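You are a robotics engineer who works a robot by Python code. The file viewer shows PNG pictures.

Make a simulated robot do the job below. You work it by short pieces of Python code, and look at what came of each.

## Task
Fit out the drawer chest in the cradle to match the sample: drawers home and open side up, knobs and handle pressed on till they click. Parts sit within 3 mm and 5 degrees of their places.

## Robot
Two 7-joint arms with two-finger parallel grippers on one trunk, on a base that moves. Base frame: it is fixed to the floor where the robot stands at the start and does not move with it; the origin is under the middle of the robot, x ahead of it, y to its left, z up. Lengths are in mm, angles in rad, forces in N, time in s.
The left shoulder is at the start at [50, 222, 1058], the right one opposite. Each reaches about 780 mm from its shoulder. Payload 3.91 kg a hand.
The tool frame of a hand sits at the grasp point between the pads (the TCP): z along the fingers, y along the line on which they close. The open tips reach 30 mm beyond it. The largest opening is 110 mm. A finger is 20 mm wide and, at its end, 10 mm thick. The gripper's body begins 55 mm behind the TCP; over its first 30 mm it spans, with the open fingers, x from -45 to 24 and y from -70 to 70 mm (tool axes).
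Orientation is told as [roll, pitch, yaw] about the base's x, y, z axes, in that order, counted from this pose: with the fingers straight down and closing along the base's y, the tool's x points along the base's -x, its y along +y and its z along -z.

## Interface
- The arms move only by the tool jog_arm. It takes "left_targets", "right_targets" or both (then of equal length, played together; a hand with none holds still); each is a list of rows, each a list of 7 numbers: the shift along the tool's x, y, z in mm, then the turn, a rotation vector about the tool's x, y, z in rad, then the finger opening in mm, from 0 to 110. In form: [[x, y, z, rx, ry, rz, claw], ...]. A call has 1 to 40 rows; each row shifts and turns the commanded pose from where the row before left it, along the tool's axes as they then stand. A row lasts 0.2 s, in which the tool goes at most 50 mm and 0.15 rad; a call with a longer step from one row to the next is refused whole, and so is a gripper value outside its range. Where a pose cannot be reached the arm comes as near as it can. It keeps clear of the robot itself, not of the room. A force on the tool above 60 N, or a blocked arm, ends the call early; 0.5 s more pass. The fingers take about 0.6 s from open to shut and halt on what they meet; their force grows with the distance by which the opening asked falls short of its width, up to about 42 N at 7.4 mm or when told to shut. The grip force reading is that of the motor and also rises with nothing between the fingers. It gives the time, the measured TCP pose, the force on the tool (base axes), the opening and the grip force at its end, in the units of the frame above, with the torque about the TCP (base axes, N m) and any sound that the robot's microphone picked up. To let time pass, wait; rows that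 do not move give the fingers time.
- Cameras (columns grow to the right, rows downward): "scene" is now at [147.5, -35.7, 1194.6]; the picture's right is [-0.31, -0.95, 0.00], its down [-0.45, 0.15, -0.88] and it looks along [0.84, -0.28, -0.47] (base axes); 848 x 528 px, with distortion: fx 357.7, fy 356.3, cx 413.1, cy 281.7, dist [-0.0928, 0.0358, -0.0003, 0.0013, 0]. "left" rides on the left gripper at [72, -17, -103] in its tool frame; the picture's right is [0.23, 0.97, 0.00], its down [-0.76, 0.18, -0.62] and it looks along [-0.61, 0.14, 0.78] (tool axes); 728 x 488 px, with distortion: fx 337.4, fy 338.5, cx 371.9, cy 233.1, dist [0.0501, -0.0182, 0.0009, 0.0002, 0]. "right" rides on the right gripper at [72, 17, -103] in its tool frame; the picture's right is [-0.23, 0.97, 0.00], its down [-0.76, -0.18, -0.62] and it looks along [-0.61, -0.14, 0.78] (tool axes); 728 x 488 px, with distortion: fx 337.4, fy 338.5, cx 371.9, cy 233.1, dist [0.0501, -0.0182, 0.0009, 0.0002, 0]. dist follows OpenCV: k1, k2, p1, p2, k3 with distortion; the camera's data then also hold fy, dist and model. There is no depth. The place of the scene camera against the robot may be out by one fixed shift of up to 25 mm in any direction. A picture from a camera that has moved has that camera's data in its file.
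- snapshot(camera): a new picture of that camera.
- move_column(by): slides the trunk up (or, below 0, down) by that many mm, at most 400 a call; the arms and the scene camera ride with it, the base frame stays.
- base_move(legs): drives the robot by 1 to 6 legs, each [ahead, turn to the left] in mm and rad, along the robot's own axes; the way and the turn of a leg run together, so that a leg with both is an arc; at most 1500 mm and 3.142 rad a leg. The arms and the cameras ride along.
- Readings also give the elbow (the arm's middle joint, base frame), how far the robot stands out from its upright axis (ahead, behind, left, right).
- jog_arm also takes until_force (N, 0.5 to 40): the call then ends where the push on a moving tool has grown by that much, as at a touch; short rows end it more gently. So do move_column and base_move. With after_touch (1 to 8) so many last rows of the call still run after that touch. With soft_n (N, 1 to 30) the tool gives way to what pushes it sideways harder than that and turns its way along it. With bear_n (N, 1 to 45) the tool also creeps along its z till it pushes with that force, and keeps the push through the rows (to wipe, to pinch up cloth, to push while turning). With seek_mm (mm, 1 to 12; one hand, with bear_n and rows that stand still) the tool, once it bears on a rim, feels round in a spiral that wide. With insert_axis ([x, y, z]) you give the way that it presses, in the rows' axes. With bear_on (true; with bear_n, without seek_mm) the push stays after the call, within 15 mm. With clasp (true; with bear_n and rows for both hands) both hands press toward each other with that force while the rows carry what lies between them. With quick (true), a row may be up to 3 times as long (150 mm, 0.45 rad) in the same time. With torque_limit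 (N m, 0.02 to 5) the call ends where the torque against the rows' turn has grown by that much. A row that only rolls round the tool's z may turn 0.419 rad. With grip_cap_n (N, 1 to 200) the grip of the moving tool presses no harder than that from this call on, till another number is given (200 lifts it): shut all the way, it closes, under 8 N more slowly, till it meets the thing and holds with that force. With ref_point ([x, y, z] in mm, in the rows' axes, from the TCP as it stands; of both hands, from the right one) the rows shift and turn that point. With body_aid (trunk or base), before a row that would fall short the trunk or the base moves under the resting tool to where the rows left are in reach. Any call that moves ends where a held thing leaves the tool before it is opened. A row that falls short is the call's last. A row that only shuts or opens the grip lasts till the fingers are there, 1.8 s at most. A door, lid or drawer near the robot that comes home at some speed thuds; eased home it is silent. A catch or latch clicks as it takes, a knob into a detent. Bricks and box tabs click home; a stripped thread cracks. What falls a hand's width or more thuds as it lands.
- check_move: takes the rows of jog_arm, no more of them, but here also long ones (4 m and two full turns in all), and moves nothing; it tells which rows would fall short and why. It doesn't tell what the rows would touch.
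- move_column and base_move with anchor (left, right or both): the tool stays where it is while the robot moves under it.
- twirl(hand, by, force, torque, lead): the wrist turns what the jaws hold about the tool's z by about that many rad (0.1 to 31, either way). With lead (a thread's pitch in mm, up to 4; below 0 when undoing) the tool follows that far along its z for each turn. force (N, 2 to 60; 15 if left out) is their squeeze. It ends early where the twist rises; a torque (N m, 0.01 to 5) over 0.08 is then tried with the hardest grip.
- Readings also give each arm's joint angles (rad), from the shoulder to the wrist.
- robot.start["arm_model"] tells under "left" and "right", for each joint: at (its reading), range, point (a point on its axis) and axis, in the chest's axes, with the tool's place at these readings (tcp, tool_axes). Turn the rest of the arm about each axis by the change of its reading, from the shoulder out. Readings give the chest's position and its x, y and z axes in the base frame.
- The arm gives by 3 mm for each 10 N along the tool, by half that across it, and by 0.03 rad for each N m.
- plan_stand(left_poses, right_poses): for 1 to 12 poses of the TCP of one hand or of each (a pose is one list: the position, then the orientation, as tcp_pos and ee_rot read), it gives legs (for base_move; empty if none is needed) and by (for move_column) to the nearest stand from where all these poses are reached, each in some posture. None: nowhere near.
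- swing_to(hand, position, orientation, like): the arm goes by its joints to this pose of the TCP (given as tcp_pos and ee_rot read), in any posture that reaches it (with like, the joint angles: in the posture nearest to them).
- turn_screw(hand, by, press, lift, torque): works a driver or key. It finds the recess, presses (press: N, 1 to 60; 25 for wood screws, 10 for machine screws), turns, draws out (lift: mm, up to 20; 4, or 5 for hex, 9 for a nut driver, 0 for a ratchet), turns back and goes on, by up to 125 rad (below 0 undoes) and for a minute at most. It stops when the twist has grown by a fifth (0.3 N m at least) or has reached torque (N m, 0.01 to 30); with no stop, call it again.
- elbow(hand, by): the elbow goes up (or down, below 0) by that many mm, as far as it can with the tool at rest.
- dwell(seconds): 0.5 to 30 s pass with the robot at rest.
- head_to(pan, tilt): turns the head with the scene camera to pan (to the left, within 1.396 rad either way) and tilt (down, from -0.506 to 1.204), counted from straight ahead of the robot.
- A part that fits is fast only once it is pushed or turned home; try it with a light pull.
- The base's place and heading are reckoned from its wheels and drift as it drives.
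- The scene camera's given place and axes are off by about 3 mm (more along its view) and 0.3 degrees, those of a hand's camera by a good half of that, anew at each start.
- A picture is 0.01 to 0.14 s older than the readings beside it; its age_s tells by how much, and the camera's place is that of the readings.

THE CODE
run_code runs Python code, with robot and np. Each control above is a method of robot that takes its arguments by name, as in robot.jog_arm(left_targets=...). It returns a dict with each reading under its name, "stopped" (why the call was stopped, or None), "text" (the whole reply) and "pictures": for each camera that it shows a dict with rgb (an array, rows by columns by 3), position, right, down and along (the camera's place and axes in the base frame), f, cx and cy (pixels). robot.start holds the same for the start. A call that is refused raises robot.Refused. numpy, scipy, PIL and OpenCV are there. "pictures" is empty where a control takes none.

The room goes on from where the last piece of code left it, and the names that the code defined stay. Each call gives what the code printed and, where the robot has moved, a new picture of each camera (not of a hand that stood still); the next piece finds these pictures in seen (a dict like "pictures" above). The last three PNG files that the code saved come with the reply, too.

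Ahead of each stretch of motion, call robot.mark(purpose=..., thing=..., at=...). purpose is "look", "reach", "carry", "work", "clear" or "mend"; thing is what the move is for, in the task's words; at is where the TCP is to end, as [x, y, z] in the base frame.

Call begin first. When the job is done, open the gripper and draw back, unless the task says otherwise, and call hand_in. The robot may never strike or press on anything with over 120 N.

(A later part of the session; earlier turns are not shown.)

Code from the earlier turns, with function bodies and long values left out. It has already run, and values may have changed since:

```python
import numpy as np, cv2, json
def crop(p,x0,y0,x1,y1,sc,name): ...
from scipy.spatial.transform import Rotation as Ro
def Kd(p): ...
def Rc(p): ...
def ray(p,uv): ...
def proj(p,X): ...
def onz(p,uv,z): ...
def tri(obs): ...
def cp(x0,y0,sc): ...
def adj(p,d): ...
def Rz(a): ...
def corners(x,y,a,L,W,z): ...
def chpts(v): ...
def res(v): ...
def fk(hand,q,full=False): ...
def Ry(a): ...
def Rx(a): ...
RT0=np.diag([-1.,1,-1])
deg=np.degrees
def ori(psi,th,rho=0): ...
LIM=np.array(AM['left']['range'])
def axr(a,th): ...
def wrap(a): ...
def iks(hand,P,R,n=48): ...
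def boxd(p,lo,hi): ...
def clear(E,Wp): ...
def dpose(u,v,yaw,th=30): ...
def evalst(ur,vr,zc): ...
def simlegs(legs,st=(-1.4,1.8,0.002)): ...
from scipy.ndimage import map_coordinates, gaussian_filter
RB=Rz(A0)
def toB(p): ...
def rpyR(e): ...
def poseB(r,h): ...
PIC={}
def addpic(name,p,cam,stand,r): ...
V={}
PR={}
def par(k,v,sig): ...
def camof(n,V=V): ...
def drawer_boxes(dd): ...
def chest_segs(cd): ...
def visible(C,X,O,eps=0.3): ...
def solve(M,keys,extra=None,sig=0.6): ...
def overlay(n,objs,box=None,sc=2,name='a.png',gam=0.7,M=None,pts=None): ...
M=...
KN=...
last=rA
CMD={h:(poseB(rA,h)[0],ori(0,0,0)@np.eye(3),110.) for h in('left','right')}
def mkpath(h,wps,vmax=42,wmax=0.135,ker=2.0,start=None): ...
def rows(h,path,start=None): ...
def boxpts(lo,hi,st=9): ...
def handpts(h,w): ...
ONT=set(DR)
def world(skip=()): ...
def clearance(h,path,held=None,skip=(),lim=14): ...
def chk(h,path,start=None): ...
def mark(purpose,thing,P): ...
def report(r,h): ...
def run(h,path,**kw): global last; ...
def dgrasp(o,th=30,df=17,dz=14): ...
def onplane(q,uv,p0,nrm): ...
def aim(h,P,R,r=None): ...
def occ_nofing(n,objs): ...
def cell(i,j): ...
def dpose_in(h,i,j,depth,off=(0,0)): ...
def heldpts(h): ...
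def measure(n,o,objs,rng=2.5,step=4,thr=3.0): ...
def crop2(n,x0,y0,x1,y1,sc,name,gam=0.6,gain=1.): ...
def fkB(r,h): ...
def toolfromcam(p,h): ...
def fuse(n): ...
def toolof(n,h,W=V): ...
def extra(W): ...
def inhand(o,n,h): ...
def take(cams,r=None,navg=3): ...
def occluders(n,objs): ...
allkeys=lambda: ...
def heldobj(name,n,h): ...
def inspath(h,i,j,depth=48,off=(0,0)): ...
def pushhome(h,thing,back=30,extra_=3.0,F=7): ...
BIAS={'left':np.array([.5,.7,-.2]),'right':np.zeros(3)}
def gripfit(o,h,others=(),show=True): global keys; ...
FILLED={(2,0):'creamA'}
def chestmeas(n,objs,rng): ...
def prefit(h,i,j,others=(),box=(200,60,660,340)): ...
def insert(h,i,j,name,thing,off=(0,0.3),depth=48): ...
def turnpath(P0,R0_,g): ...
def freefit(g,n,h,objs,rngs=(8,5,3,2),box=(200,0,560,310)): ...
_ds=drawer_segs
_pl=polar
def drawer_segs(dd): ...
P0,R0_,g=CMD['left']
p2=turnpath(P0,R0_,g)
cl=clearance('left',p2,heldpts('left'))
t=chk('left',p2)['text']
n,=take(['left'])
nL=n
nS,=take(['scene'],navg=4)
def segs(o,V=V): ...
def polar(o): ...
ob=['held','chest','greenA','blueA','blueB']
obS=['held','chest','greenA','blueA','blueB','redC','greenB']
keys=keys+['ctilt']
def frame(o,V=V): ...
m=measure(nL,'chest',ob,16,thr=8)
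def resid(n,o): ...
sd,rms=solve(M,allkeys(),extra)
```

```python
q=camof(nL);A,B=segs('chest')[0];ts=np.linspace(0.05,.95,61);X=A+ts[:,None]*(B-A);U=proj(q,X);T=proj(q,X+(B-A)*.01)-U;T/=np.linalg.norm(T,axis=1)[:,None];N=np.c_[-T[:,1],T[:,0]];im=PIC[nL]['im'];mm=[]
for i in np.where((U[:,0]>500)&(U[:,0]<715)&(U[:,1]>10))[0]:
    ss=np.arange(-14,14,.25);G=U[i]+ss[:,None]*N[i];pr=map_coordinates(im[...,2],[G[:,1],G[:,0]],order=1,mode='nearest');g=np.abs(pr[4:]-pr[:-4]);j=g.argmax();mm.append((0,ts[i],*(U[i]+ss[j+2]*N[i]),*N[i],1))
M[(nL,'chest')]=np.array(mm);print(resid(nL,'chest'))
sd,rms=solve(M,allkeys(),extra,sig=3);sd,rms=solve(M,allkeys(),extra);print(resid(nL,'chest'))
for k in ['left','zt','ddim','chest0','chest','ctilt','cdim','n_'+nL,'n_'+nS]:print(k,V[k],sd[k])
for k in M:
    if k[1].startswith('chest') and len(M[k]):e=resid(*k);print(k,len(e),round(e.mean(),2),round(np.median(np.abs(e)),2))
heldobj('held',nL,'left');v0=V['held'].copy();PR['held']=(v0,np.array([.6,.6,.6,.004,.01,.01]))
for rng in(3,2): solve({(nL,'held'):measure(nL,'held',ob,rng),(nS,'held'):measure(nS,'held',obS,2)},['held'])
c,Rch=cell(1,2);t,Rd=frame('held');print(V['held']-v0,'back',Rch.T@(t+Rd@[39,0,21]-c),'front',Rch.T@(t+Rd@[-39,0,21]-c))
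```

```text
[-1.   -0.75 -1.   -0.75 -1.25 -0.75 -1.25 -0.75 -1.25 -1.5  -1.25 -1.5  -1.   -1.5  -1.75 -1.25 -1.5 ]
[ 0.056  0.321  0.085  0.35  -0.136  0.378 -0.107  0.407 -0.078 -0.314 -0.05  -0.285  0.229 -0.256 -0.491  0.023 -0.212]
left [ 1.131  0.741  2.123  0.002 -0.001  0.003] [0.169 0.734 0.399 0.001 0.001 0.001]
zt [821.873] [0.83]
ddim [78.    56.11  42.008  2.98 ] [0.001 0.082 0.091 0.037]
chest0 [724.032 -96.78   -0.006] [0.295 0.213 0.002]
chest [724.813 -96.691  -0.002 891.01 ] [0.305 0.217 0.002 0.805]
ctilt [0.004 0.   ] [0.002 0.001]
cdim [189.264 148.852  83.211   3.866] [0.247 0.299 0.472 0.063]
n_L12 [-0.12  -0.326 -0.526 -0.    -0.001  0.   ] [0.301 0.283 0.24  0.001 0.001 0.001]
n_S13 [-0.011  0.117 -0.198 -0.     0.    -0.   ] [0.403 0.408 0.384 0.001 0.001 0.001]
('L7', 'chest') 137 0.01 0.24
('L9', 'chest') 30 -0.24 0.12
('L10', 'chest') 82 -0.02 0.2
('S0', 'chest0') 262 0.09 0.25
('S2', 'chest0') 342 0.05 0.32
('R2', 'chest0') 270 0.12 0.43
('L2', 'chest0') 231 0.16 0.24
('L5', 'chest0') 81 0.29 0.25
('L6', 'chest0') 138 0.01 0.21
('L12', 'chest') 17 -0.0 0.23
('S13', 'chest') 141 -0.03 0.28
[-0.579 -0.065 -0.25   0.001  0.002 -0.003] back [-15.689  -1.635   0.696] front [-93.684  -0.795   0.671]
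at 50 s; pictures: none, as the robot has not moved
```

```python
def pushhome2(h,thing,th=12,back=32,up=4,extra_=4.0,F=7):
    """for a steep grip: lean the fingers back while drawing them off"""
    P0,R0_,g=CMD[h];c,Rch=cell(1,1);ax=Rch[:,0];tip=P0+30*R0_[:,2]
    R1=ori(0,th,0 if R0_[0,0]<0 else 180);P1=tip-ax*back+[0,0,up]-30*R1[:,2]
    mark('work',thing,P1+ax*(back+8))
    pth=[(P0,R0_,68.)]+mkpath(h,[(P1,R1,68.,20)],ker=1.5,start=(P0,R0_,68.))+[(P1,R1,26.)]
    print(clearance(h,pth,lim=5));r=run(h,pth)
    lead=max((R1@[sx,0,30])@ax for sx in(-10,10));dist=(c-P1)@ax-lead+extra_;n=int(np.ceil(dist/4.5))
    r=run(h,[(P1+ax*dist*k/n,R1,26.) for k in range(1,n+1)],until_force=F)
    print('tip rel. face',(poseB(r,h)[0]-c)@ax+lead);return r
r=run('left',inspath('left',1,2,39,(-.2,.3)),until_force=8)
if not r['stopped'] and np.linalg.norm(r['left_force'])<7:
    r=pushhome2('left','red drawer');FILLED[(1,2)]='redB'
ONT.discard('redB')
```

```text
left t 52.6 stop None P [ 710.671  -95.869 1036.   ] err [ 0.93   0.906 -0.218] rot [ 0.069  0.204 -0.082] F [-0.653  0.428 -0.1  ] T [-0.007 -0.012 -0.01 ] w 55.8 38.4 q [1.742, -0.115, -1.808, 0.815, -1.073, 1.672, 0.866] elb [ 566.931  116.644 1235.   ]
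    left joints allow a turn about the tool's z of: [3.84, -2.269]
{('fing', 'chest'): (3.2, 0)}
left t 54.9 stop None P [ 665.054  -94.726 1041.1  ] err [1.183 1.762 0.419] rot [-0.168  0.082  0.102] F [-0.034  1.14   0.   ] T [-0.012  0.007  0.03 ] w 26.0 0.0 q [1.979, 0.079, -1.911, 1.583, -1.367, 1.25, 1.442] elb [ 555.873  172.446 1300.6  ]
    left joints allow a turn about the tool's z of: [4.363, -1.571]
left t 58.0 stop stopped in row 11 (left hand): the force on the tool changed by as much as was asked; the commanded pose now lies on the row's line, as far along as the tool got P [ 710.039  -95.853 1038.5  ] err [-3.252  0.722 -1.98 ] rot [ 0.     0.369 -0.091] F [-2.728 -0.309 -0.4  ] T [ 0.037  0.084 -0.06 ] w 26.0 0.1 q [1.918, 0.038, -1.913, 1.37, -1.354, 1.276, 1.272] elb [ 562.8    161.385 1282.1  ]
    left joints allow a turn about the tool's z of: [4.189, -1.745] | stopped in row 11 (left hand): the force on the tool changed by as much as was asked; the commanded pose now lies on the row's line, as far along as the tool got
tip rel. face 0.7549401893228751
at 58 s; pictures: scene, left
```

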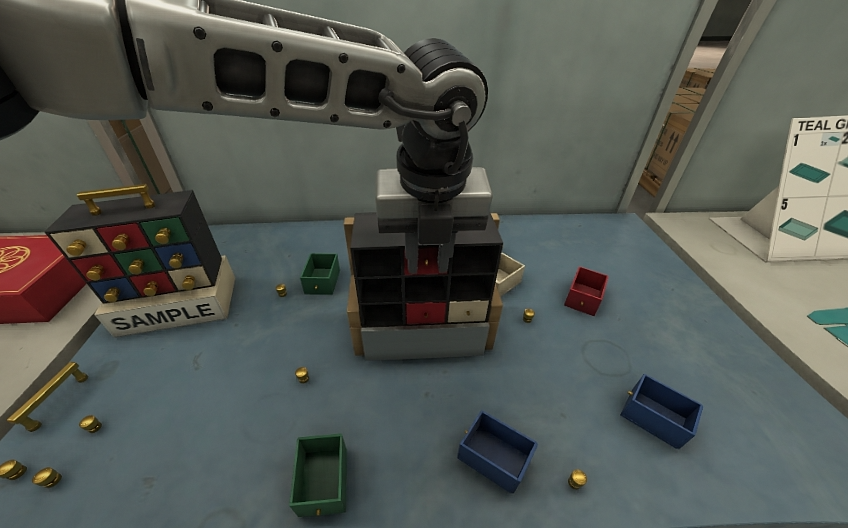

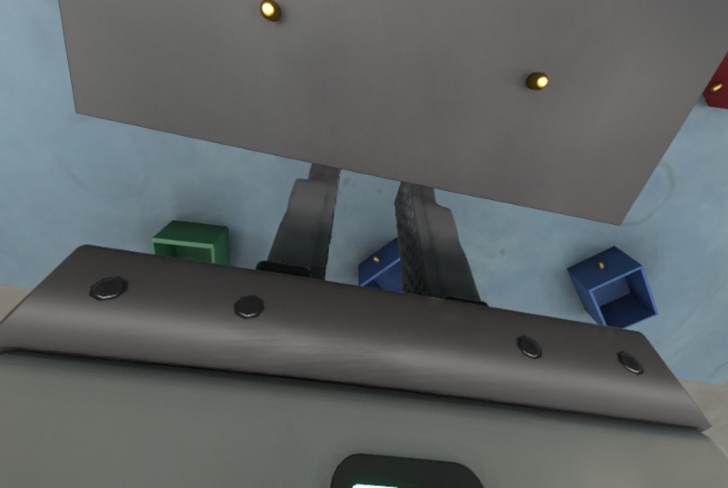

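```python
def run(h,path,**kw):
    global last
    for i in range(0,len(path),40):
        seg=path[i:i+40];P0=CMD[h][0];r=robot.jog_arm(**{h+'_targets':rows(h,seg)},**kw);CMD[h]=seg[-1];last=r;report(r,h)
        if r['stopped']:
            Pm,Rm=poseB(r,h);import re
            mm=re.search(r'row (\d+)',r['stopped']);k=min(int(mm.group(1)),len(seg))-1 if mm else len(seg)-1
            A=seg[k-1][0] if k else P0;d=seg[k][0]-A
            if 'on the row' in r['stopped'] and np.linalg.norm(d)>1e-6:
                d/=np.linalg.norm(d);CMD[h]=(A+d*((Pm-BIAS[h]-np.array(r[h+'_force'])@RB*0.2-A)@d),seg[k][1],seg[k][2])
            else: CMD[h]=(Pm-BIAS[h],Rm,seg[k][2])
            break
    return r
def report(r,h):
    P,R=poseB(r,h);c=CMD[h];f=lambda a,n=1:np.round(a,n).tolist()
    print(h,'t',r['t'],'P',f(P),'err',f(P-c[0]),'rot',f(deg(Ro.from_matrix(R@c[1].T).as_rotvec()),2),'F',f(np.array(r[h+'_force'])@RB),'T',f(np.array(r[h+'_ft_torque'])@RB,2),'w',r[h+'_grip_width'],r[h+'_grasp_force'],'q',f(r[h+'_joint angles'],2),'elb',f(np.array(r[h+'_elbow'])@RB,0))
    ex=[l for l in r['text'].split('\n') if not l.startswith(('left_','right_','t:','trunk travel','robot x','stands out','chest p','chest a','head pan','left joints allow','right joints allow'))]
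    if ex: print('   ',' | '.join(ex))
CMD['left']=(np.array([709.7,-96.57,1040.5]),ori(0,12,180),26.)
nTop,=take(['left'],navg=4);ob=['chest','greenA','blueA','blueB']
for rng in(4,2):
    m=measure(nTop,'chest',ob,rng);M[(nTop,'chest')]=m[m[:,0]<6]
    for o in ob[1:]:M[(nTop,o)]=measure(nTop,o,ob,min(rng,3))
    sd,rms=solve(M,allkeys(),extra)
for k in ['left','zt','chest','ctilt','cdim','n_'+nTop]:print(k,V[k])
def dgrasp(o,th=30,df=17,dz=14,rho=0):
    t,Rd=frame(o);R=ori(deg(V[o][2]),th,rho);tip=t+Rd@[-39+df,0,dz];return tip-30*R[:,2],R
BIAS['left']=np.array([.9,.8,0])
P0,R0_,g=CMD['left'];P,R=dgrasp('greenB',rho=180);P=P-BIAS['left']
path=mkpath('left',[(P0+[-32,0,5],R0_,34,25),(np.array([690,85,1040.]),ori(-2,22,180),60),(P+[-15,0,115],R,76)])
rest=mkpath('left',[(P+[0,0,45],R,76,35),(P,R,74,22)],start=path[-1])
cl=clearance('left',path+rest);print(cl);t=chk('left',path+rest)['text'];print(t)
assert 'every row' in t and all(v[0]>4 or v[1]==0 for v in cl.values())
mark('reach','green drawer',P);r=run('left',path)
```

```text
left [ 1.241  0.34   2.278  0.003 -0.001  0.003]
zt [821.442]
chest [724.722 -96.667  -0.002 890.591]
ctilt [ 0.004 -0.   ]
cdim [189.201 148.737  83.297   3.852]
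n_L14 [ 0.223 -0.037  0.062  0.    -0.    -0.   ]
{('fing', 'chest'): (5.4, 0), ('fing', 'greenB'): (8.1, 19), ('fing', 'table'): (9.0, 19), ('fing', 'k4'): (8.4, 19)}
every row is in reach
left t 61.0 P [867.1, 96.8, 974.4] err [2.1, 1.3, -2.0] rot [0.2, -0.04, -0.18] F [0.7, 0.3, -0.5] T [0.0, 0.0, -0.02] w 76.3 0.0 q [1.75, 0.41, -2.06, 1.23, -1.67, 0.85, 0.85] elb [553.0, 274.0, 1230.0]
at 61 s; pictures: scene, left
```

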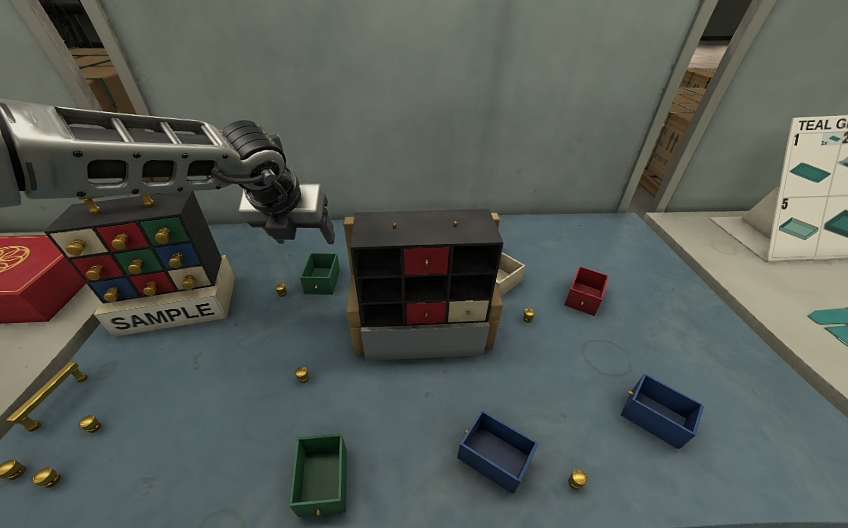

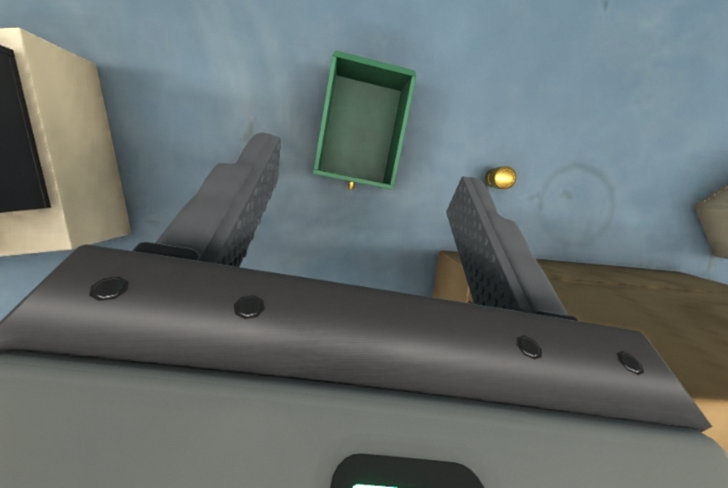

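```python
n,=take(['left'],navg=2);nG=n
for rng in(4,2):
    M[(n,'greenB')]=measure(n,'greenB',['greenB','chest'],rng);sd,rms=solve(M,['left','zt','greenB','n_'+n],extra)
print(V['greenB'],V['n_'+n])
q=camof(n);KN['k9']=onz(q,np.array([503.5,177.5]),V['zt'][0]+22)[:2];print(KN['k9'])
print('cradle back',onz(q,np.array([(438,251),(690,274)],float),V['zt'][0]))
print('sample',onz(q,np.array([(97,66),(130,235)],float),V['zt'][0]))
P,R=dgrasp('greenB',rho=180);Pc=P-[1.5,1.0,-1.2]
path=mkpath('left',[(Pc+[0,0,45],R,72,35),(Pc,R,70,22)]);print(clearance('left',path))
r=run('left',path+[(Pc,R,47.)])
def gripfit(o,h,others=()):
    n,=take([h],navg=2);Pm,Rm=toolof(n,h);t,Rd=frame(o);v=V[o].copy();y=Rm[:,1]
    t=t-(((t+Rd@[-27,0,27]-Pm)@y)*y)
    par('held',[t[0],t[1],V['zt'][0],0,0,v[2]],[3,3,.6,.003,.003,.05]);freefit('held',n,h,['held']+list(others),rngs=(6,4,2.5,2));ONT.discard(o);return n
gripfit('greenB','left')
```

```text
[917.318  93.264  -0.087] [ 0.288 -0.274  0.01  -0.    -0.    -0.   ]
[893.256 -20.286]
cradle back [[ 827.116   16.152  821.442]
 [ 826.037 -223.693  821.442]]
sample [[937.577 279.673 821.442]
 [819.725 259.086 821.442]]
{('fing', 'greenB'): (5.9, 6), ('fing', 'table'): (10.2, 6), ('fing', 'k4'): (10.6, 6)}
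left t 63.3 P [880.7, 98.3, 862.1] err [1.8, 2.8, -0.5] rot [0.12, 0.2, -0.13] F [0.5, 0.1, 0.4] T [0.01, 0.0, 0.05] w 56.2 36.0 q [1.49, 0.3, -2.08, 0.96, -1.73, 0.68, 0.8] elb [562.0, 240.0, 1154.0]
[917.733  94.027 822.243  -0.     -0.     -0.091] in hand [12.505  0.402 53.219] yaw 0.06111423592862768 roll -0.18448854362858422 pitch 29.827672653878846
at 63 s; pictures: scene, left, a.png
```

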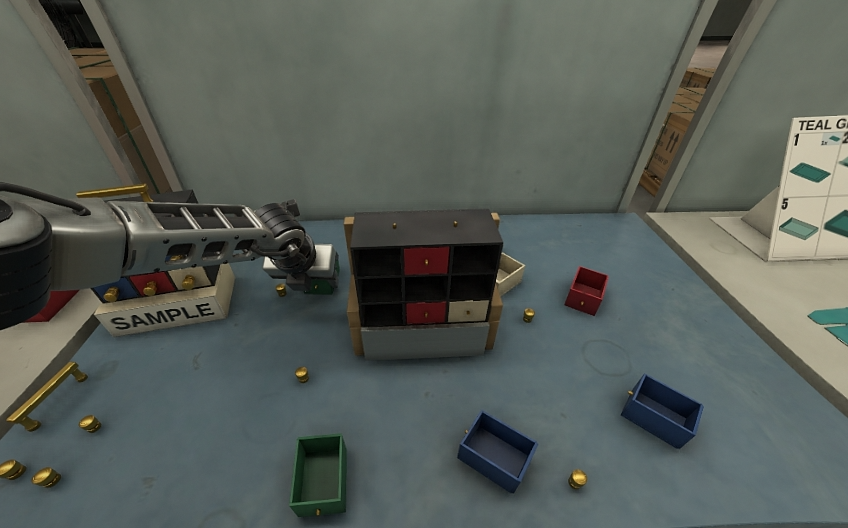

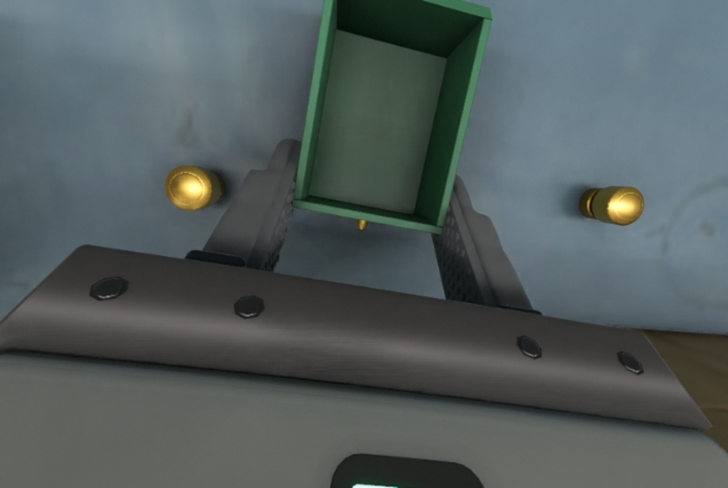

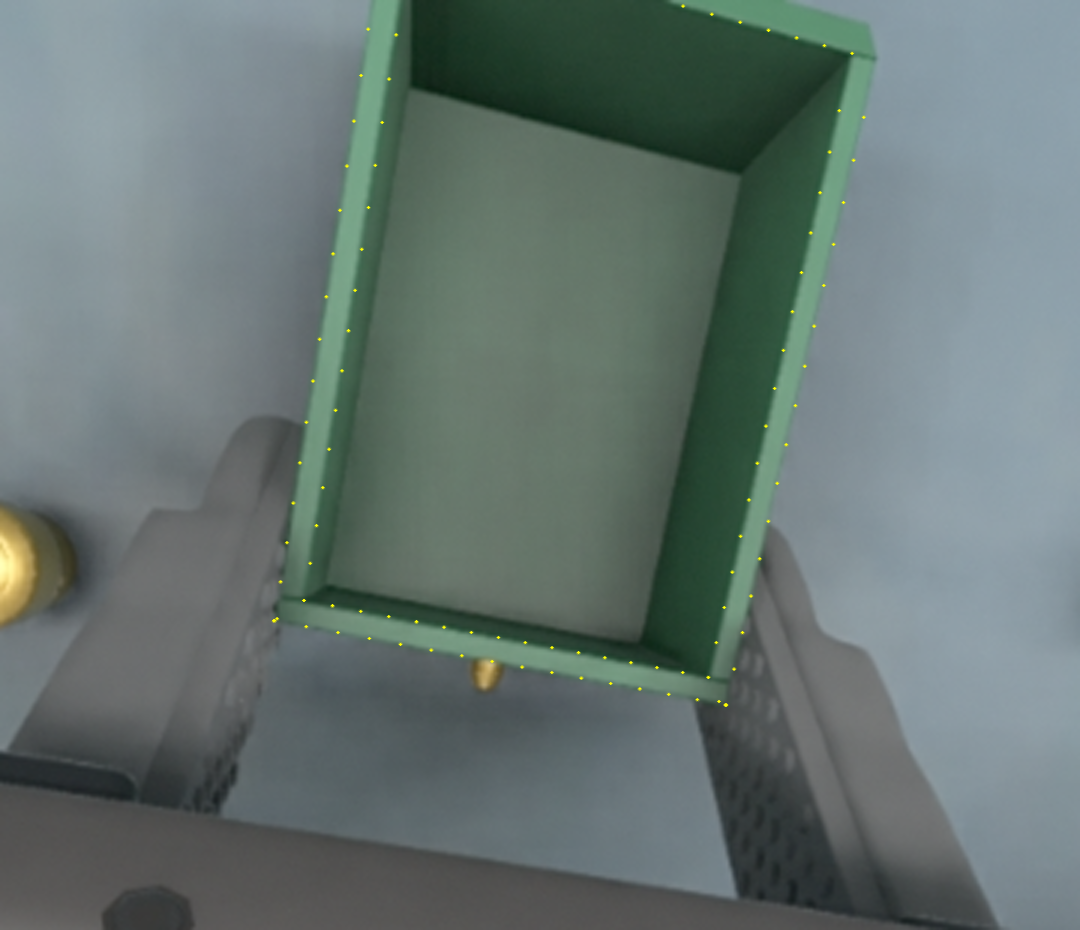

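```python
BIAS['left']=np.array([1.2,1.4,-.3])
P0,R0_,g=CMD['left'];P,R=dpose_in('left',2,2,-14);P=P-BIAS['left']
path=mkpath('left',[(P0+[-10,3,60],R0_,g,28),(np.array([615,75,1015.]),R,g),(P+[-25,25,0],R,g),(P,R,g,25)])
cl=clearance('left',path,heldpts('left'));print(cl);t=chk('left',path)['text'];print(t)
assert 'every row' in t and all(v[0]>6 or v[1]==0 for v in cl.values())
mark('carry','green drawer',dpose_in('left',2,2,48)[0])
r=run('left',path);prefit('left',2,2,['blueB'],box=(150,0,620,300))
```

```text
{('held', 'table'): (7.9, 0)}
every row is in reach
left t 67.3 P [636.1, -159.8, 1032.4] err [2.4, -0.4, -0.5] rot [-0.17, -0.09, -0.07] F [0.4, 0.5, 0.2] T [0.05, 0.03, -0.03] w 56.2 36.9 q [1.94, -0.12, -1.86, 1.67, -1.74, 1.32, 1.83] elb [552.0, 115.0, 1287.0]
L17 npts 48 n [-0.083  0.177  0.506  0.     0.    -0.002] held shift [-0.088  0.05   0.18  -0.     0.    -0.   ] chest [724.707 -96.694  -0.002 890.594] [189.18  148.736  83.289   3.846]
back centre rel. cell [-13.926  -2.071   0.435] front [-91.926  -1.844   0.387]
at 67 s; pictures: scene, left, b.png
```

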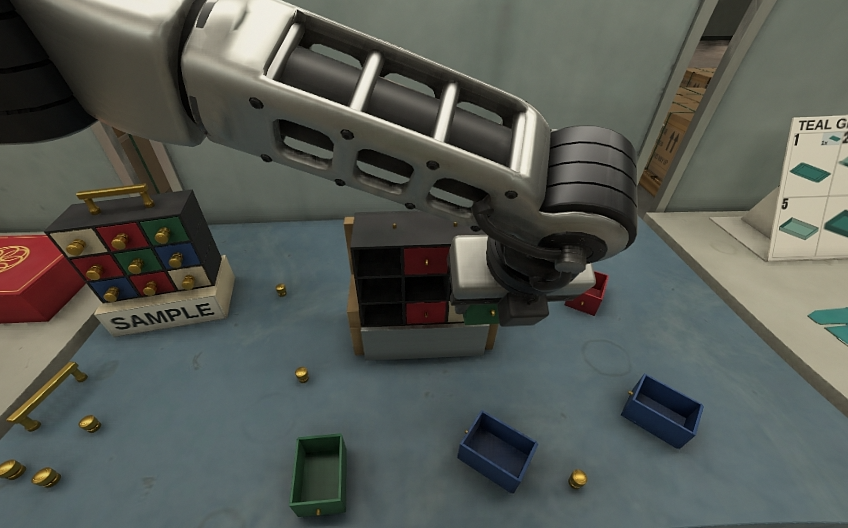

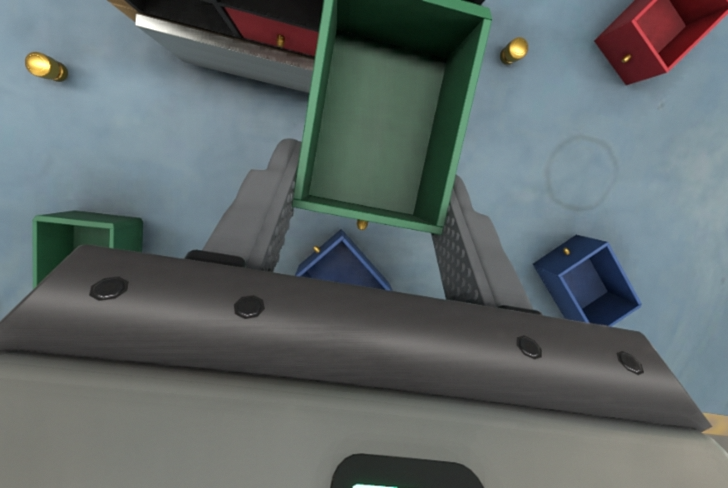

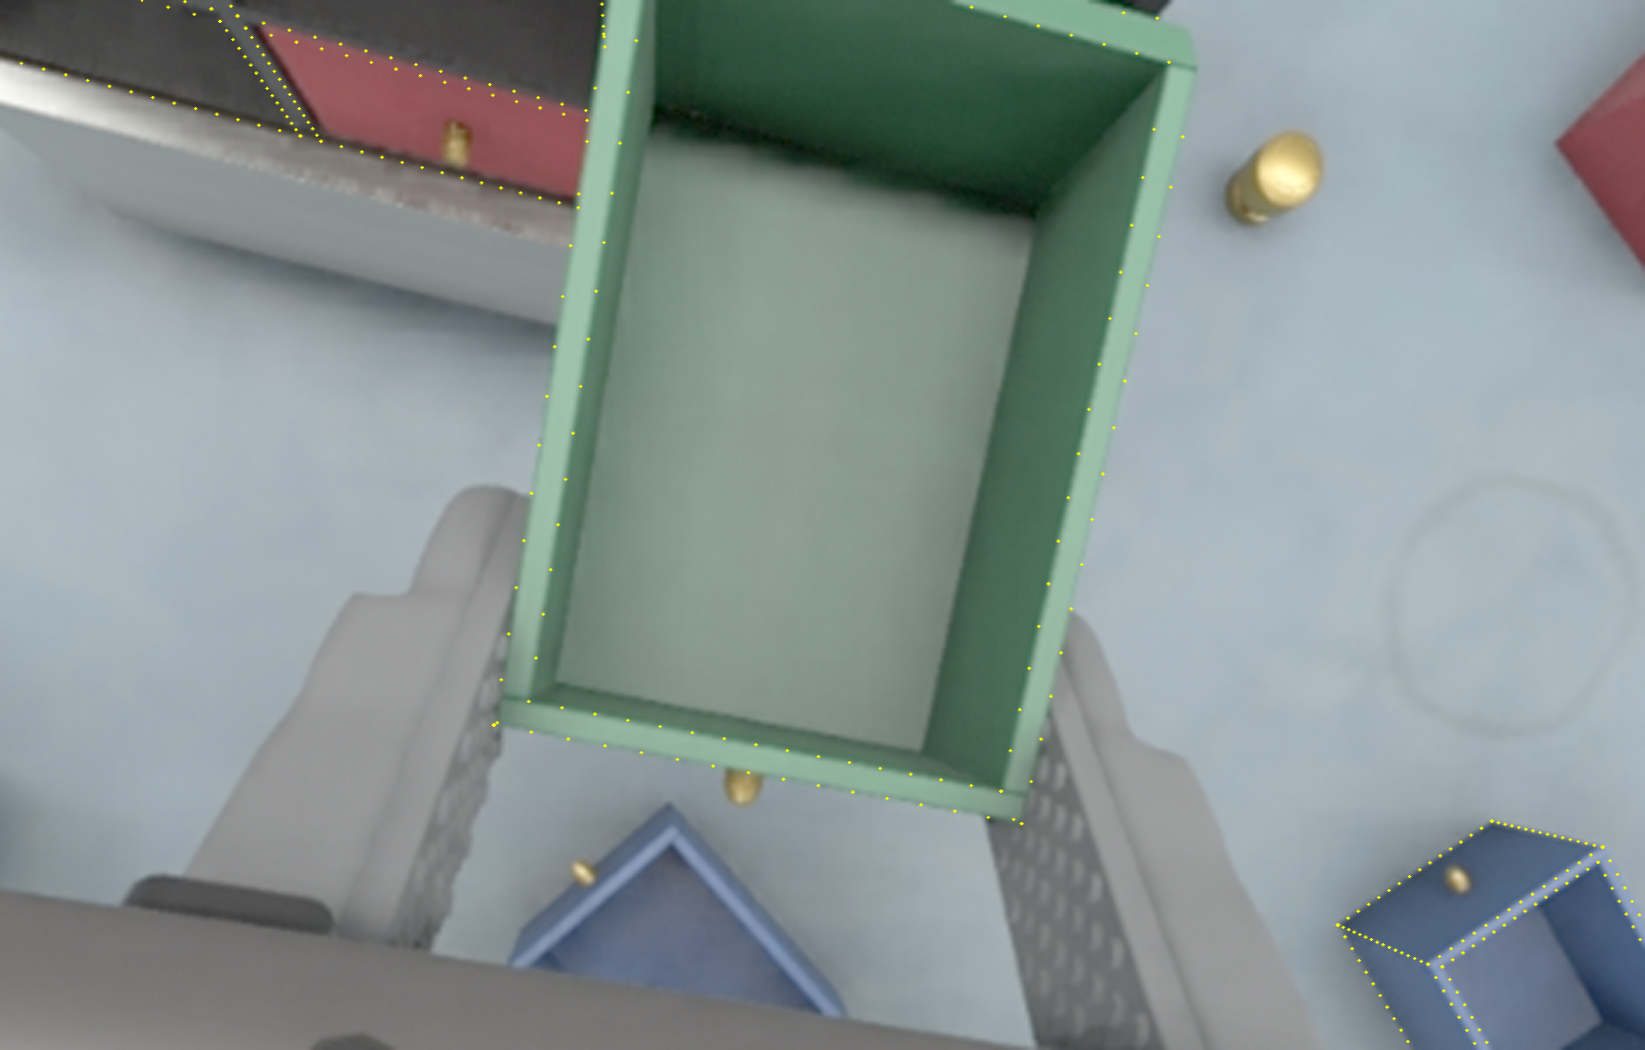

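```python
r=insert('left',2,2,'greenB','green drawer',off=(-.6,.2))
```

```text
left t 70.2 P [695.2, -156.9, 1031.9] err [-0.4, 1.4, -0.6] rot [-0.28, 0.1, -0.35] F [-0.4, -1.6, -0.1] T [-0.05, 0.02, -0.04] w 56.2 35.7 q [1.89, -0.11, -1.88, 1.47, -1.74, 1.27, 1.63] elb [556.0, 118.0, 1276.0]
left t 72.1 P [666.2, -156.4, 1031.6] err [0.6, 1.9, -1.0] rot [-0.18, -0.07, -0.29] F [-0.1, -0.2, -0.5] T [0.03, -0.03, -0.03] w 26.0 0.1 q [1.91, -0.11, -1.87, 1.58, -1.75, 1.3, 1.73] elb [554.0, 117.0, 1280.0]
left t 74.3 P [702.8, -157.1, 1032.6] err [-2.8, 1.2, 0.2] rot [-0.23, 0.27, -0.32] F [-6.5, 0.1, 0.1] T [0.01, 0.15, 0.01] w 26.0 0.2 q [1.89, -0.12, -1.89, 1.43, -1.72, 1.25, 1.6] elb [555.0, 116.0, 1270.0]
tip rel. face 1.2051320314189446
at 74 s; pictures: scene, left
```

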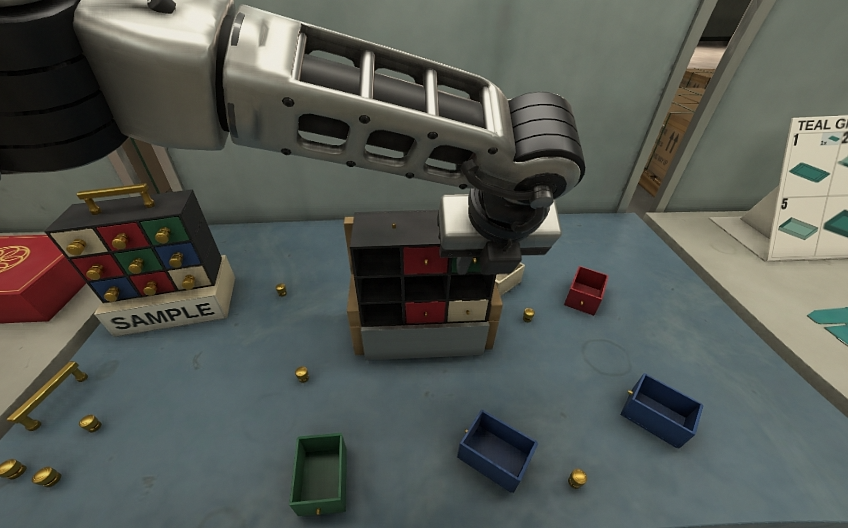

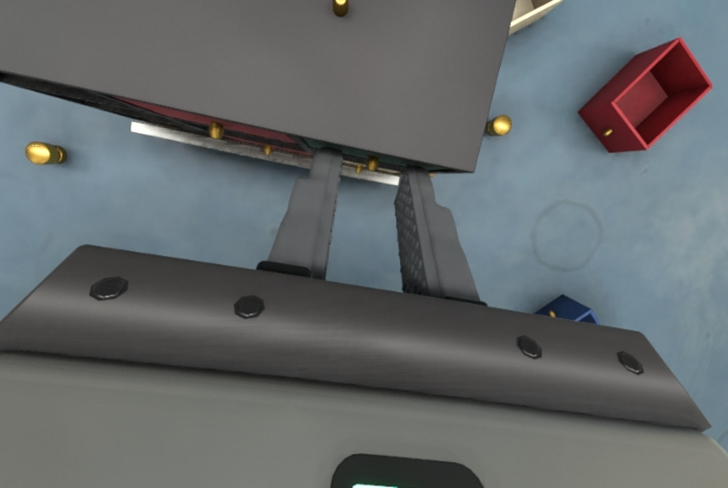

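```python
nT2,=take(['left'],navg=3)
crop2('L11',555,165,645,245,10,'a.png',0.8);crop2('L9',615,125,680,190,12,'b.png',0.8);crop2('L16',560,170,660,240,10,'c.png',0.8)
BIAS['right']=np.zeros(3);CMD['right']=(np.array([555.2,-379.2,1350.3]),poseB(last,'right')[1],110.)
P,R=dgrasp('blueA')
pR=mkpath('right',[(P+[-15,-60,170],ori(-110,22),84),(P+[0,0,45],R,78,35)])
P0,R0_,g=CMD['left']
pL=mkpath('left',[(P0+[-40,0,0],R0_,30,25),(np.array([543,385,930.]),ori(0,0,180),40)])
print(len(pR),len(pL),clearance('right',pR),clearance('left',pL));print(chk('right',pR)['text'],chk('left',pL)['text'])
print(list(PIC))
```

```text
21 18 {('fing', 'other hand'): (0.0, 9), ('body', 'other hand'): (0.0, 7), ('wrist', 'other hand'): (0.0, 10), ('cam', 'other hand'): (0.0, 9)} {('fing', 'chest'): (2.1, 0)}
right hand would fall short: row 12, 13, 14, 15, 16, 17, 18, 19, 20, 21 (row 12: the arm would meet the other arm; short by 17.0 mm and 0.087 rad; the last pose is in reach with the trunk moved by 50.0 mm; with body_aid the robot looks for a place from which the rows are in reach) every row is in reach
['S0', 'R0', 'L0', 'S1', 'S2', 'R2', 'L2', 'L3', 'L4', 'L5', 'L6', 'L7', 'L8', 'L9', 'L10', 'L11', 'L12', 'S13', 'L14', 'L15', 'L16', 'L17', 'L18']
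at 74 s; pictures: scene, a.png, b.png, c.png
```

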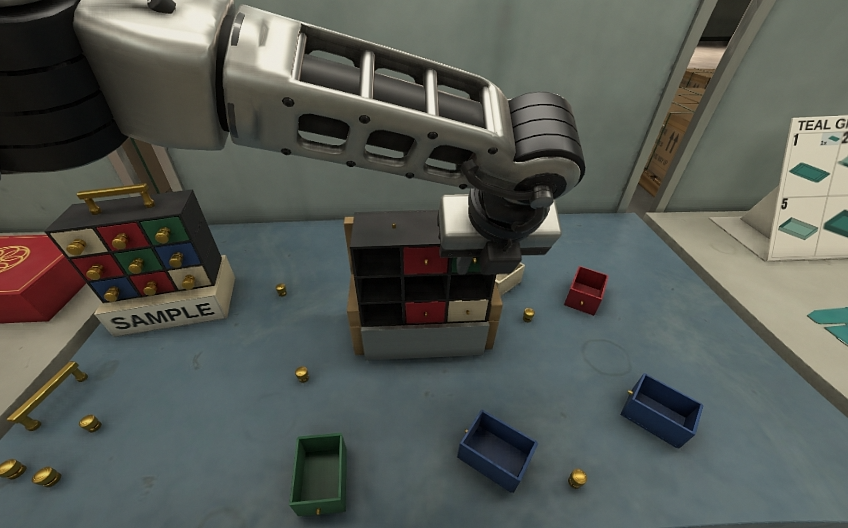

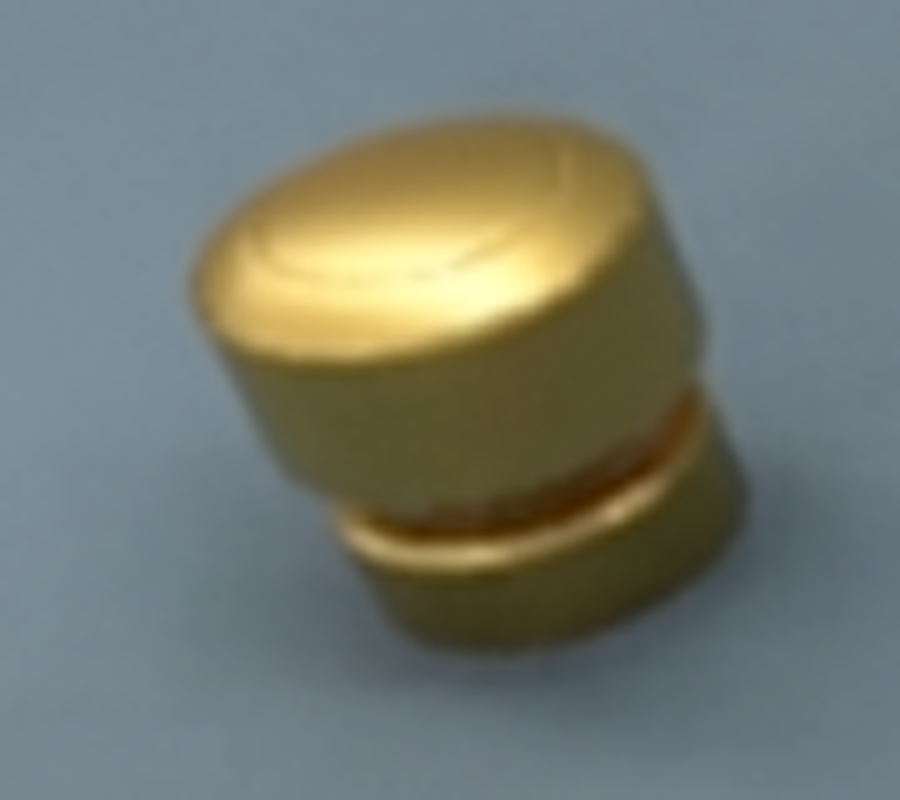

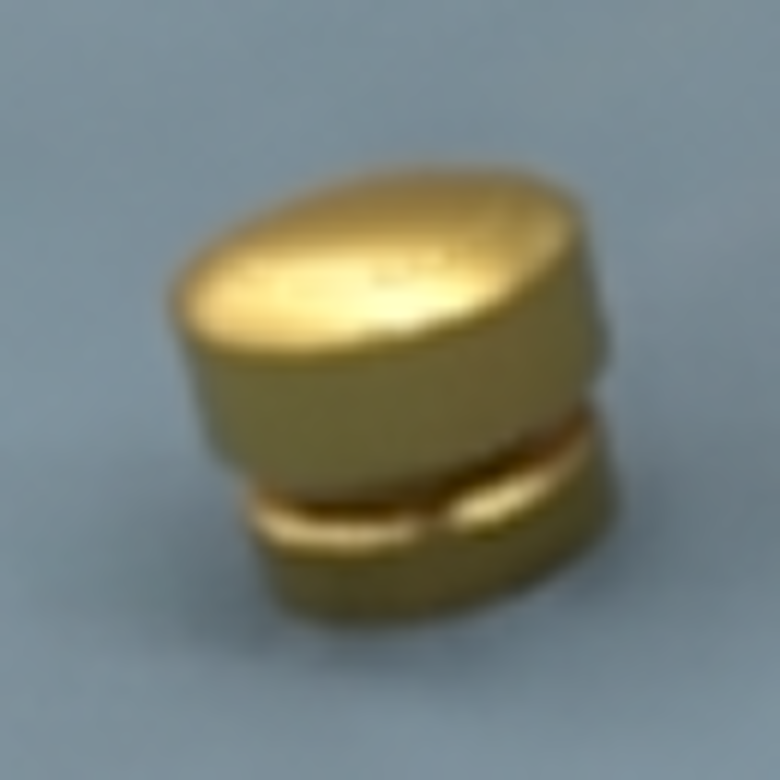

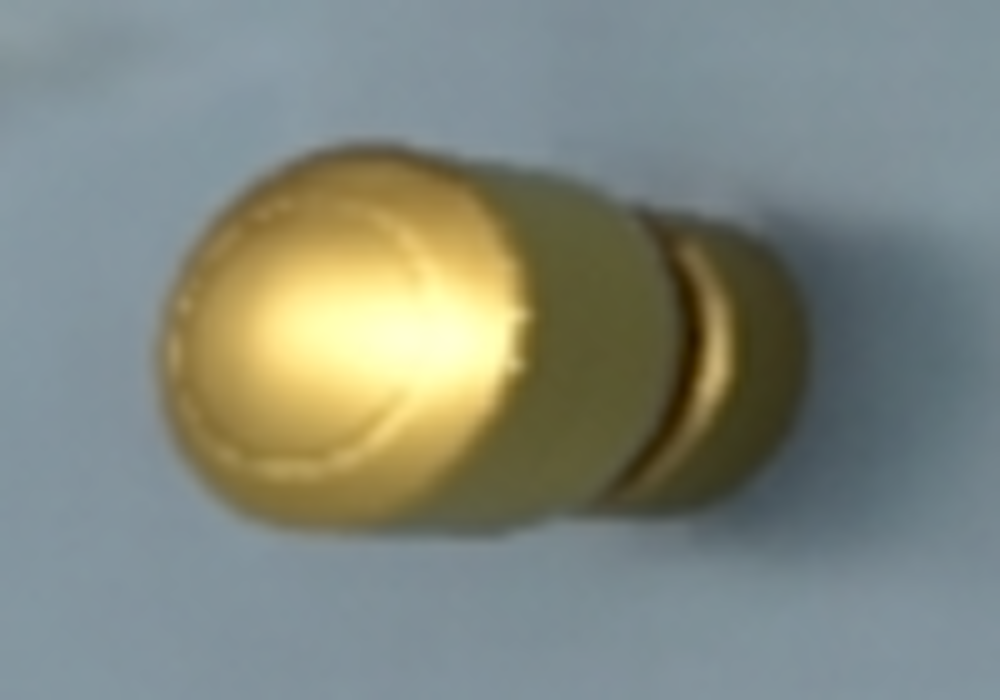

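```python
def both(pL,pR,dL=0,dR=0):
    pL=[CMD['left']]*dL+pL;pR=[CMD['right']]*dR+pR;n=max(len(pL),len(pR))
    return pL+[pL[-1]]*(n-len(pL)),pR+[pR[-1]]*(n-len(pR))
def gap(a,b):
    o=[]
    for (P,R,g),(P2,R2,g2) in zip(a,b):
        A=np.vstack(list(handpts('left',g).values()))[::5]@R.T+P;B=np.vstack(list(handpts('right',g2).values()))[::5]@R2.T+P2
        o.append(np.linalg.norm(A[:,None]-B[None],axis=2).min())
    return np.round(o)
def run2(a,b,**kw):
    global last
    r=robot.jog_arm(left_targets=rows('left',a),right_targets=rows('right',b),**kw);CMD['left']=a[-1];CMD['right']=b[-1];last=r;report(r,'left');report(r,'right');return r
a,b=both(pL,pR,0,5);g_=gap(a,b);print(g_)
t=robot.check_move(left_targets=rows('left',a),right_targets=rows('right',b))['text'];print(t)
assert 'every row' in t and g_.min()>60
mark('reach','blue drawer',dgrasp('blueA')[0]);r=run2(a,b)
```

```text
[148. 145. 156. 185. 220. 251. 276. 297. 321. 349. 360. 372. 381. 394. 411. 431. 445. 443. 428. 413. 399. 385. 375. 365. 350. 345.]
right hand would fall short: row 21, 22, 23, 24, 25, 26 (row 21: joint 1, 2 at its end (1 is at the shoulder); short by 21.0 mm and 0.087 rad; the last pose is in reach with the trunk moved by 50.0 mm; with body_aid the robot looks for a place from which the rows are in reach)
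Traceback (most recent call last):
  File "code44", line 16, in <module>
    assert 'every row' in t and g_.min()>60
           ^^^^^^^^^^^^^^^^^^^^^^^^^^^^^^^^
AssertionError
at 74 s; pictures: scene
```

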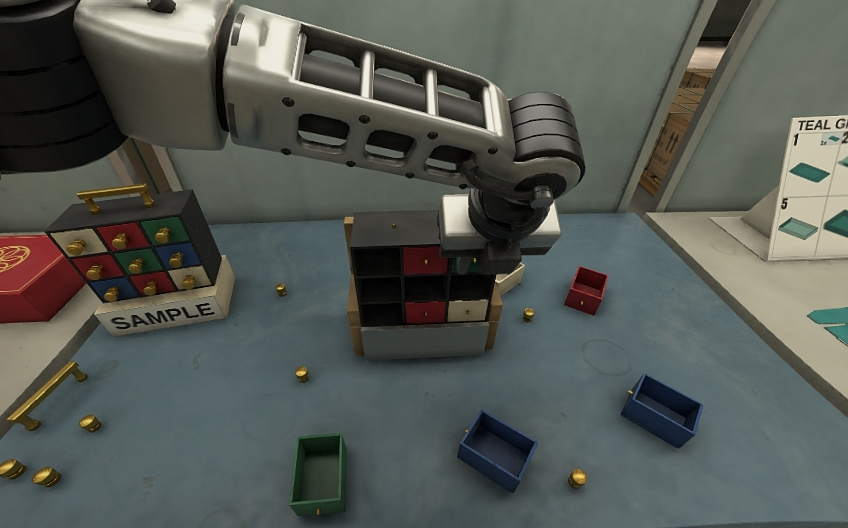

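```python
def chestframe(r=None):
    r=r or last;return np.array(r['chest position'])@RB,RB.T@np.array(r['chest axes']).T
def iksB(h,P,R,n=72):
    o,Ax=chestframe();return [(q,Ax@E+o,Ax@W_+o) for q,E,W_ in iks(h,Ax.T@(P-o),Ax.T@R,n)]
def fkB2(h,q):
    o,Ax=chestframe();P,R,pts,_=fk(h,q,True);return Ax@P+o,Ax@R,pts@Ax.T+o
def margin(q): return min((q-LIM[:,0]).min(),(LIM[:,1]-q).min())
P,R=dgrasp('blueA');Ps=P+[-5,-15,100]
so=[t for t in iksB('right',Ps,R) if t[0][1]<1.5 and t[0][5]>0 and margin(t[0])>.15]
for t in so:print(np.round(t[0],2),np.round(t[1]))
q0=np.array(last['right_joint angles']);q1=min(so,key=lambda t:abs(t[0][2]+1.9))[0];print(q1)
pth=[]
for a_ in np.linspace(0,1,13):
    Pp,Rp,pts=fkB2('right',q0+a_*(q1-q0));pth.append((Pp,Rp,90.));print(np.round(Pp),np.round(Rp[:,2],2),np.round(pts[3]),np.round(pts[5]))
print(clearance('right',pth,lim=60))
```

```text
[ 2.07  0.08 -2.38  1.75 -0.88  1.32  0.26] [ 543. -285. 1316.]
[ 2.02  0.13 -2.32  1.75 -0.94  1.37  0.3 ] [ 547. -298. 1303.]
[ 1.97  0.17 -2.25  1.75 -1.01  1.43  0.34] [ 552. -310. 1290.]
[ 1.92  0.21 -2.19  1.75 -1.06  1.49  0.38] [ 555. -321. 1275.]
[ 1.86  0.25 -2.12  1.75 -1.12  1.55  0.41] [ 558. -331. 1260.]
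[ 1.8   0.28 -2.04  1.75 -1.17  1.61  0.43] [ 559. -340. 1244.]
[ 1.74  0.31 -1.97  1.75 -1.23  1.67  0.46] [ 560. -347. 1227.]
[ 1.67  0.33 -1.89  1.75 -1.28  1.74  0.48] [ 561. -353. 1210.]
[ 1.6   0.35 -1.81  1.75 -1.33  1.8   0.5 ] [ 560. -358. 1192.]
[ 1.672  0.333 -1.89   1.75  -1.28   1.738  0.481]
[ 554. -379. 1351.] [ 0.  0. -1.] [ 314. -470. 1407.] [ 553. -380. 1541.]
[ 540. -447. 1320.] [ 0.02  0.12 -0.99] [ 285. -507. 1372.] [ 536. -470. 1509.]
[ 529. -494. 1271.] [ 0.02  0.25 -0.97] [ 267. -537. 1326.] [ 526. -541. 1455.]
[ 528. -514. 1211.] [-0.01  0.38 -0.93] [ 264. -558. 1276.] [ 529. -586. 1386.]
[ 537. -508. 1148.] [-0.06  0.49 -0.87] [ 275. -569. 1226.] [ 549. -601. 1314.]
[ 554. -476. 1093.] [-0.14  0.57 -0.81] [ 301. -571. 1181.] [ 582. -584. 1247.]
[ 573. -425. 1050.] [-0.25  0.59 -0.76] [ 338. -562. 1145.] [ 621. -537. 1195.]
[ 588. -362. 1020.] [-0.37  0.56 -0.74] [ 382. -544. 1122.] [ 658. -468. 1161.]
[ 594. -297. 1001.] [-0.47  0.46 -0.75] [ 430. -518. 1114.] [ 684. -384. 1145.]
[ 591. -238.  989.] [-0.53  0.3  -0.79] [ 475. -484. 1121.] [ 692. -294. 1140.]
[ 582. -193.  979.] [-0.53  0.09 -0.84] [ 515. -444. 1141.] [ 683. -209. 1139.]
[ 572. -166.  969.] [-0.46 -0.15 -0.88] [ 544. -400. 1172.] [ 659. -138. 1136.]
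[ 570. -160.  961.] [-0.31 -0.39 -0.87] [ 561. -353. 1210.] [ 629.  -85. 1126.]
{('cam', 'other hand'): (0.0, 9), ('fing', 'other hand'): (9.8, 10), ('body', 'other hand'): (0.0, 10), ('wrist', 'other hand'): (0.0, 9), ('cam', 'chest'): (12.5, 10), ('body', 'chest'): (39.2, 10), ('wrist', 'chest'): (42.3, 10)}
at 74 s; pictures: none, as the robot has not moved
```

```python
Ps=P+[-30,-25,185];Rs=ori(-118,24)
so=[t for t in iksB('right',Ps,Rs) if t[0][1]<1.5 and t[0][5]>0 and margin(t[0])>.15]
q1=min(so,key=lambda t:abs(t[0][2]+2.0))[0];print(q1)
pth=[(*fkB2('right',q0+a_*(q1-q0))[:2],110.) for a_ in np.linspace(0,1,25)]
cl=clearance('right',pth,skip=[],lim=70);cl={k:v for k,v in cl.items() if k[1]!='other hand'};print(cl)
assert all(v[0]>45 for v in cl.values())
mark('reach','knob',pL[-1][0]);r=run('left',pL)
def rpy(R):
    M_=RB@R@RT0.T;y,p_,r_=Ro.from_matrix(M_).as_euler('ZYX');return [float(r_),float(p_),float(y)]
mark('reach','blue drawer',P)
r=robot.swing_to(hand='right',position=[float(v) for v in RB@Ps],orientation=rpy(Rs),like=[float(v) for v in q1]);last=r
CMD['right']=(Ps,Rs,110.);report(r,'right')
```

```text
[ 2.093  0.375 -2.01   1.986 -1.054  1.585  0.32 ]
{}
left t 78.4 P [543.3, 386.3, 928.4] err [0.3, 1.3, -1.6] rot [-0.29, 0.23, -0.15] F [0.2, 0.1, 0.1] T [-0.02, 0.01, 0.02] w 39.9 0.1 q [1.88, 1.66, -2.1, 2.0, -1.68, 1.38, 0.35] elb [274.0, 470.0, 1175.0]
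Traceback (most recent call last):
  File "code46", line 12, in <module>
    r=robot.swing_to(hand='right',position=[float(v) for v in RB@Ps],orientation=rpy(Rs),like=[float(v) for v in q1]);last=r
Refused: it found no way there; nothing moved
at 78 s; pictures: scene, left
```

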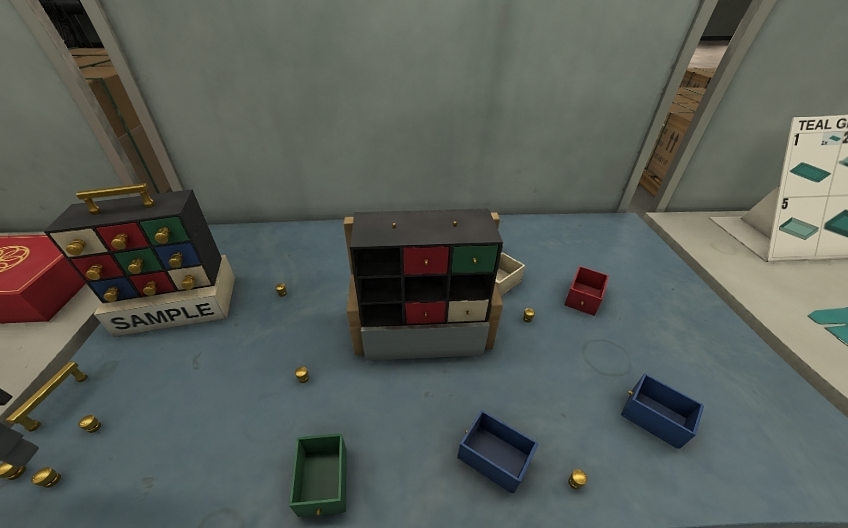

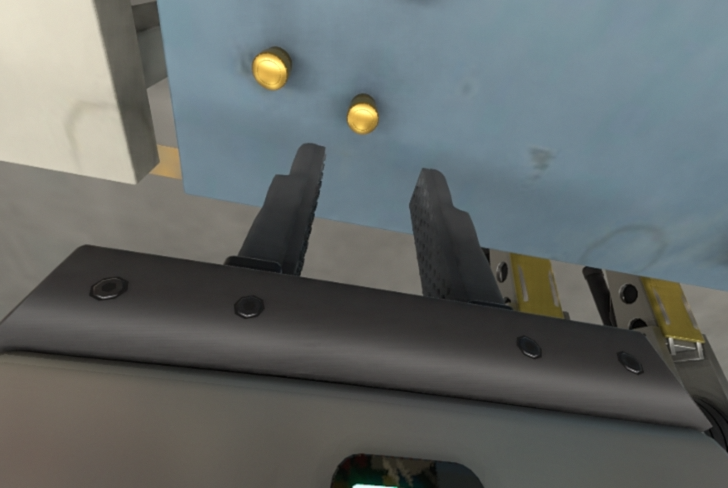

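```python
P,R=dgrasp('blueB');q0=np.array(last['right_joint angles']);Pst=fkB2('right',q0)[0]
cands=[]
for dz in(90,150):
  Ps=P+[0,0,dz]
  for t in iksB('right',Ps,R,36):
    q1=t[0]
    if q1[1]<1.4 and q1[5]>0 and margin(q1)>.15:
        pp=np.array([fkB2('right',q0+a_*(q1-q0))[0] for a_ in np.linspace(0,1,25)]);d=(Ps-Pst)/np.linalg.norm(Ps-Pst);w=pp-Pst
        dev=np.linalg.norm(w-np.outer(w@d,d),axis=1).max();print(dz,np.round(q1,2),np.round(t[1]),round(dev),round(pp[:,2].min()-Ps[2]));cands.append((dz,q1,dev))
dz,q1,dev=min([c for c in cands if c[0]==90],key=lambda c:abs(c[1][2]+2.0));Ps=P+[0,0,dz]
pth=[(*fkB2('right',q0+a_*(q1-q0))[:2],110.) for a_ in np.linspace(0,1,25)]
cl=clearance('right',pth,lim=50);print(q1,dev,cl)
assert all(v[0]>30 for v in cl.values()) and dev<195
mark('reach','blue drawer',P)
r=robot.swing_to(hand='right',position=[float(v) for v in RB@Ps],orientation=rpy(R),like=[float(v) for v in q1]);last=r
CMD['right']=(Ps,R,110.);report(r,'right')
```

```text
90 [ 1.95  0.81 -2.34  1.71 -1.38  1.59 -0.04] [ 482. -480. 1252.] 173 -9
90 [ 1.79  0.89 -2.11  1.71 -1.49  1.72 -0.02] [ 474. -495. 1220.] 180 -4
90 [ 1.59  0.94 -1.83  1.71 -1.6   1.85 -0.02] [ 467. -504. 1186.] 187 -1
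150 [ 2.12  0.81 -2.37  1.74 -1.28  1.68 -0.08] [ 467. -481. 1286.] 170 -16
150 [ 1.97  0.9  -2.14  1.74 -1.39  1.81 -0.04] [ 464. -496. 1253.] 177 -11
[ 1.79   0.89  -2.105  1.711 -1.488  1.718 -0.02 ] 180.2969241281229 {('fing', 'blueB'): (36.7, 20)}
right t 83.4 P [613.8, -390.2, 951.0] err [-0.7, 0.2, -0.4] rot [-0.05, -0.02, -0.0] F [-0.2, 0.6, 0.2] T [0.03, -0.04, 0.01] w 110.0 0.0 q [1.78, 0.9, -2.09, 1.71, -1.5, 1.73, -0.02] elb [472.0, -494.0, 1215.0]
at 83 s; pictures: scene, right
```

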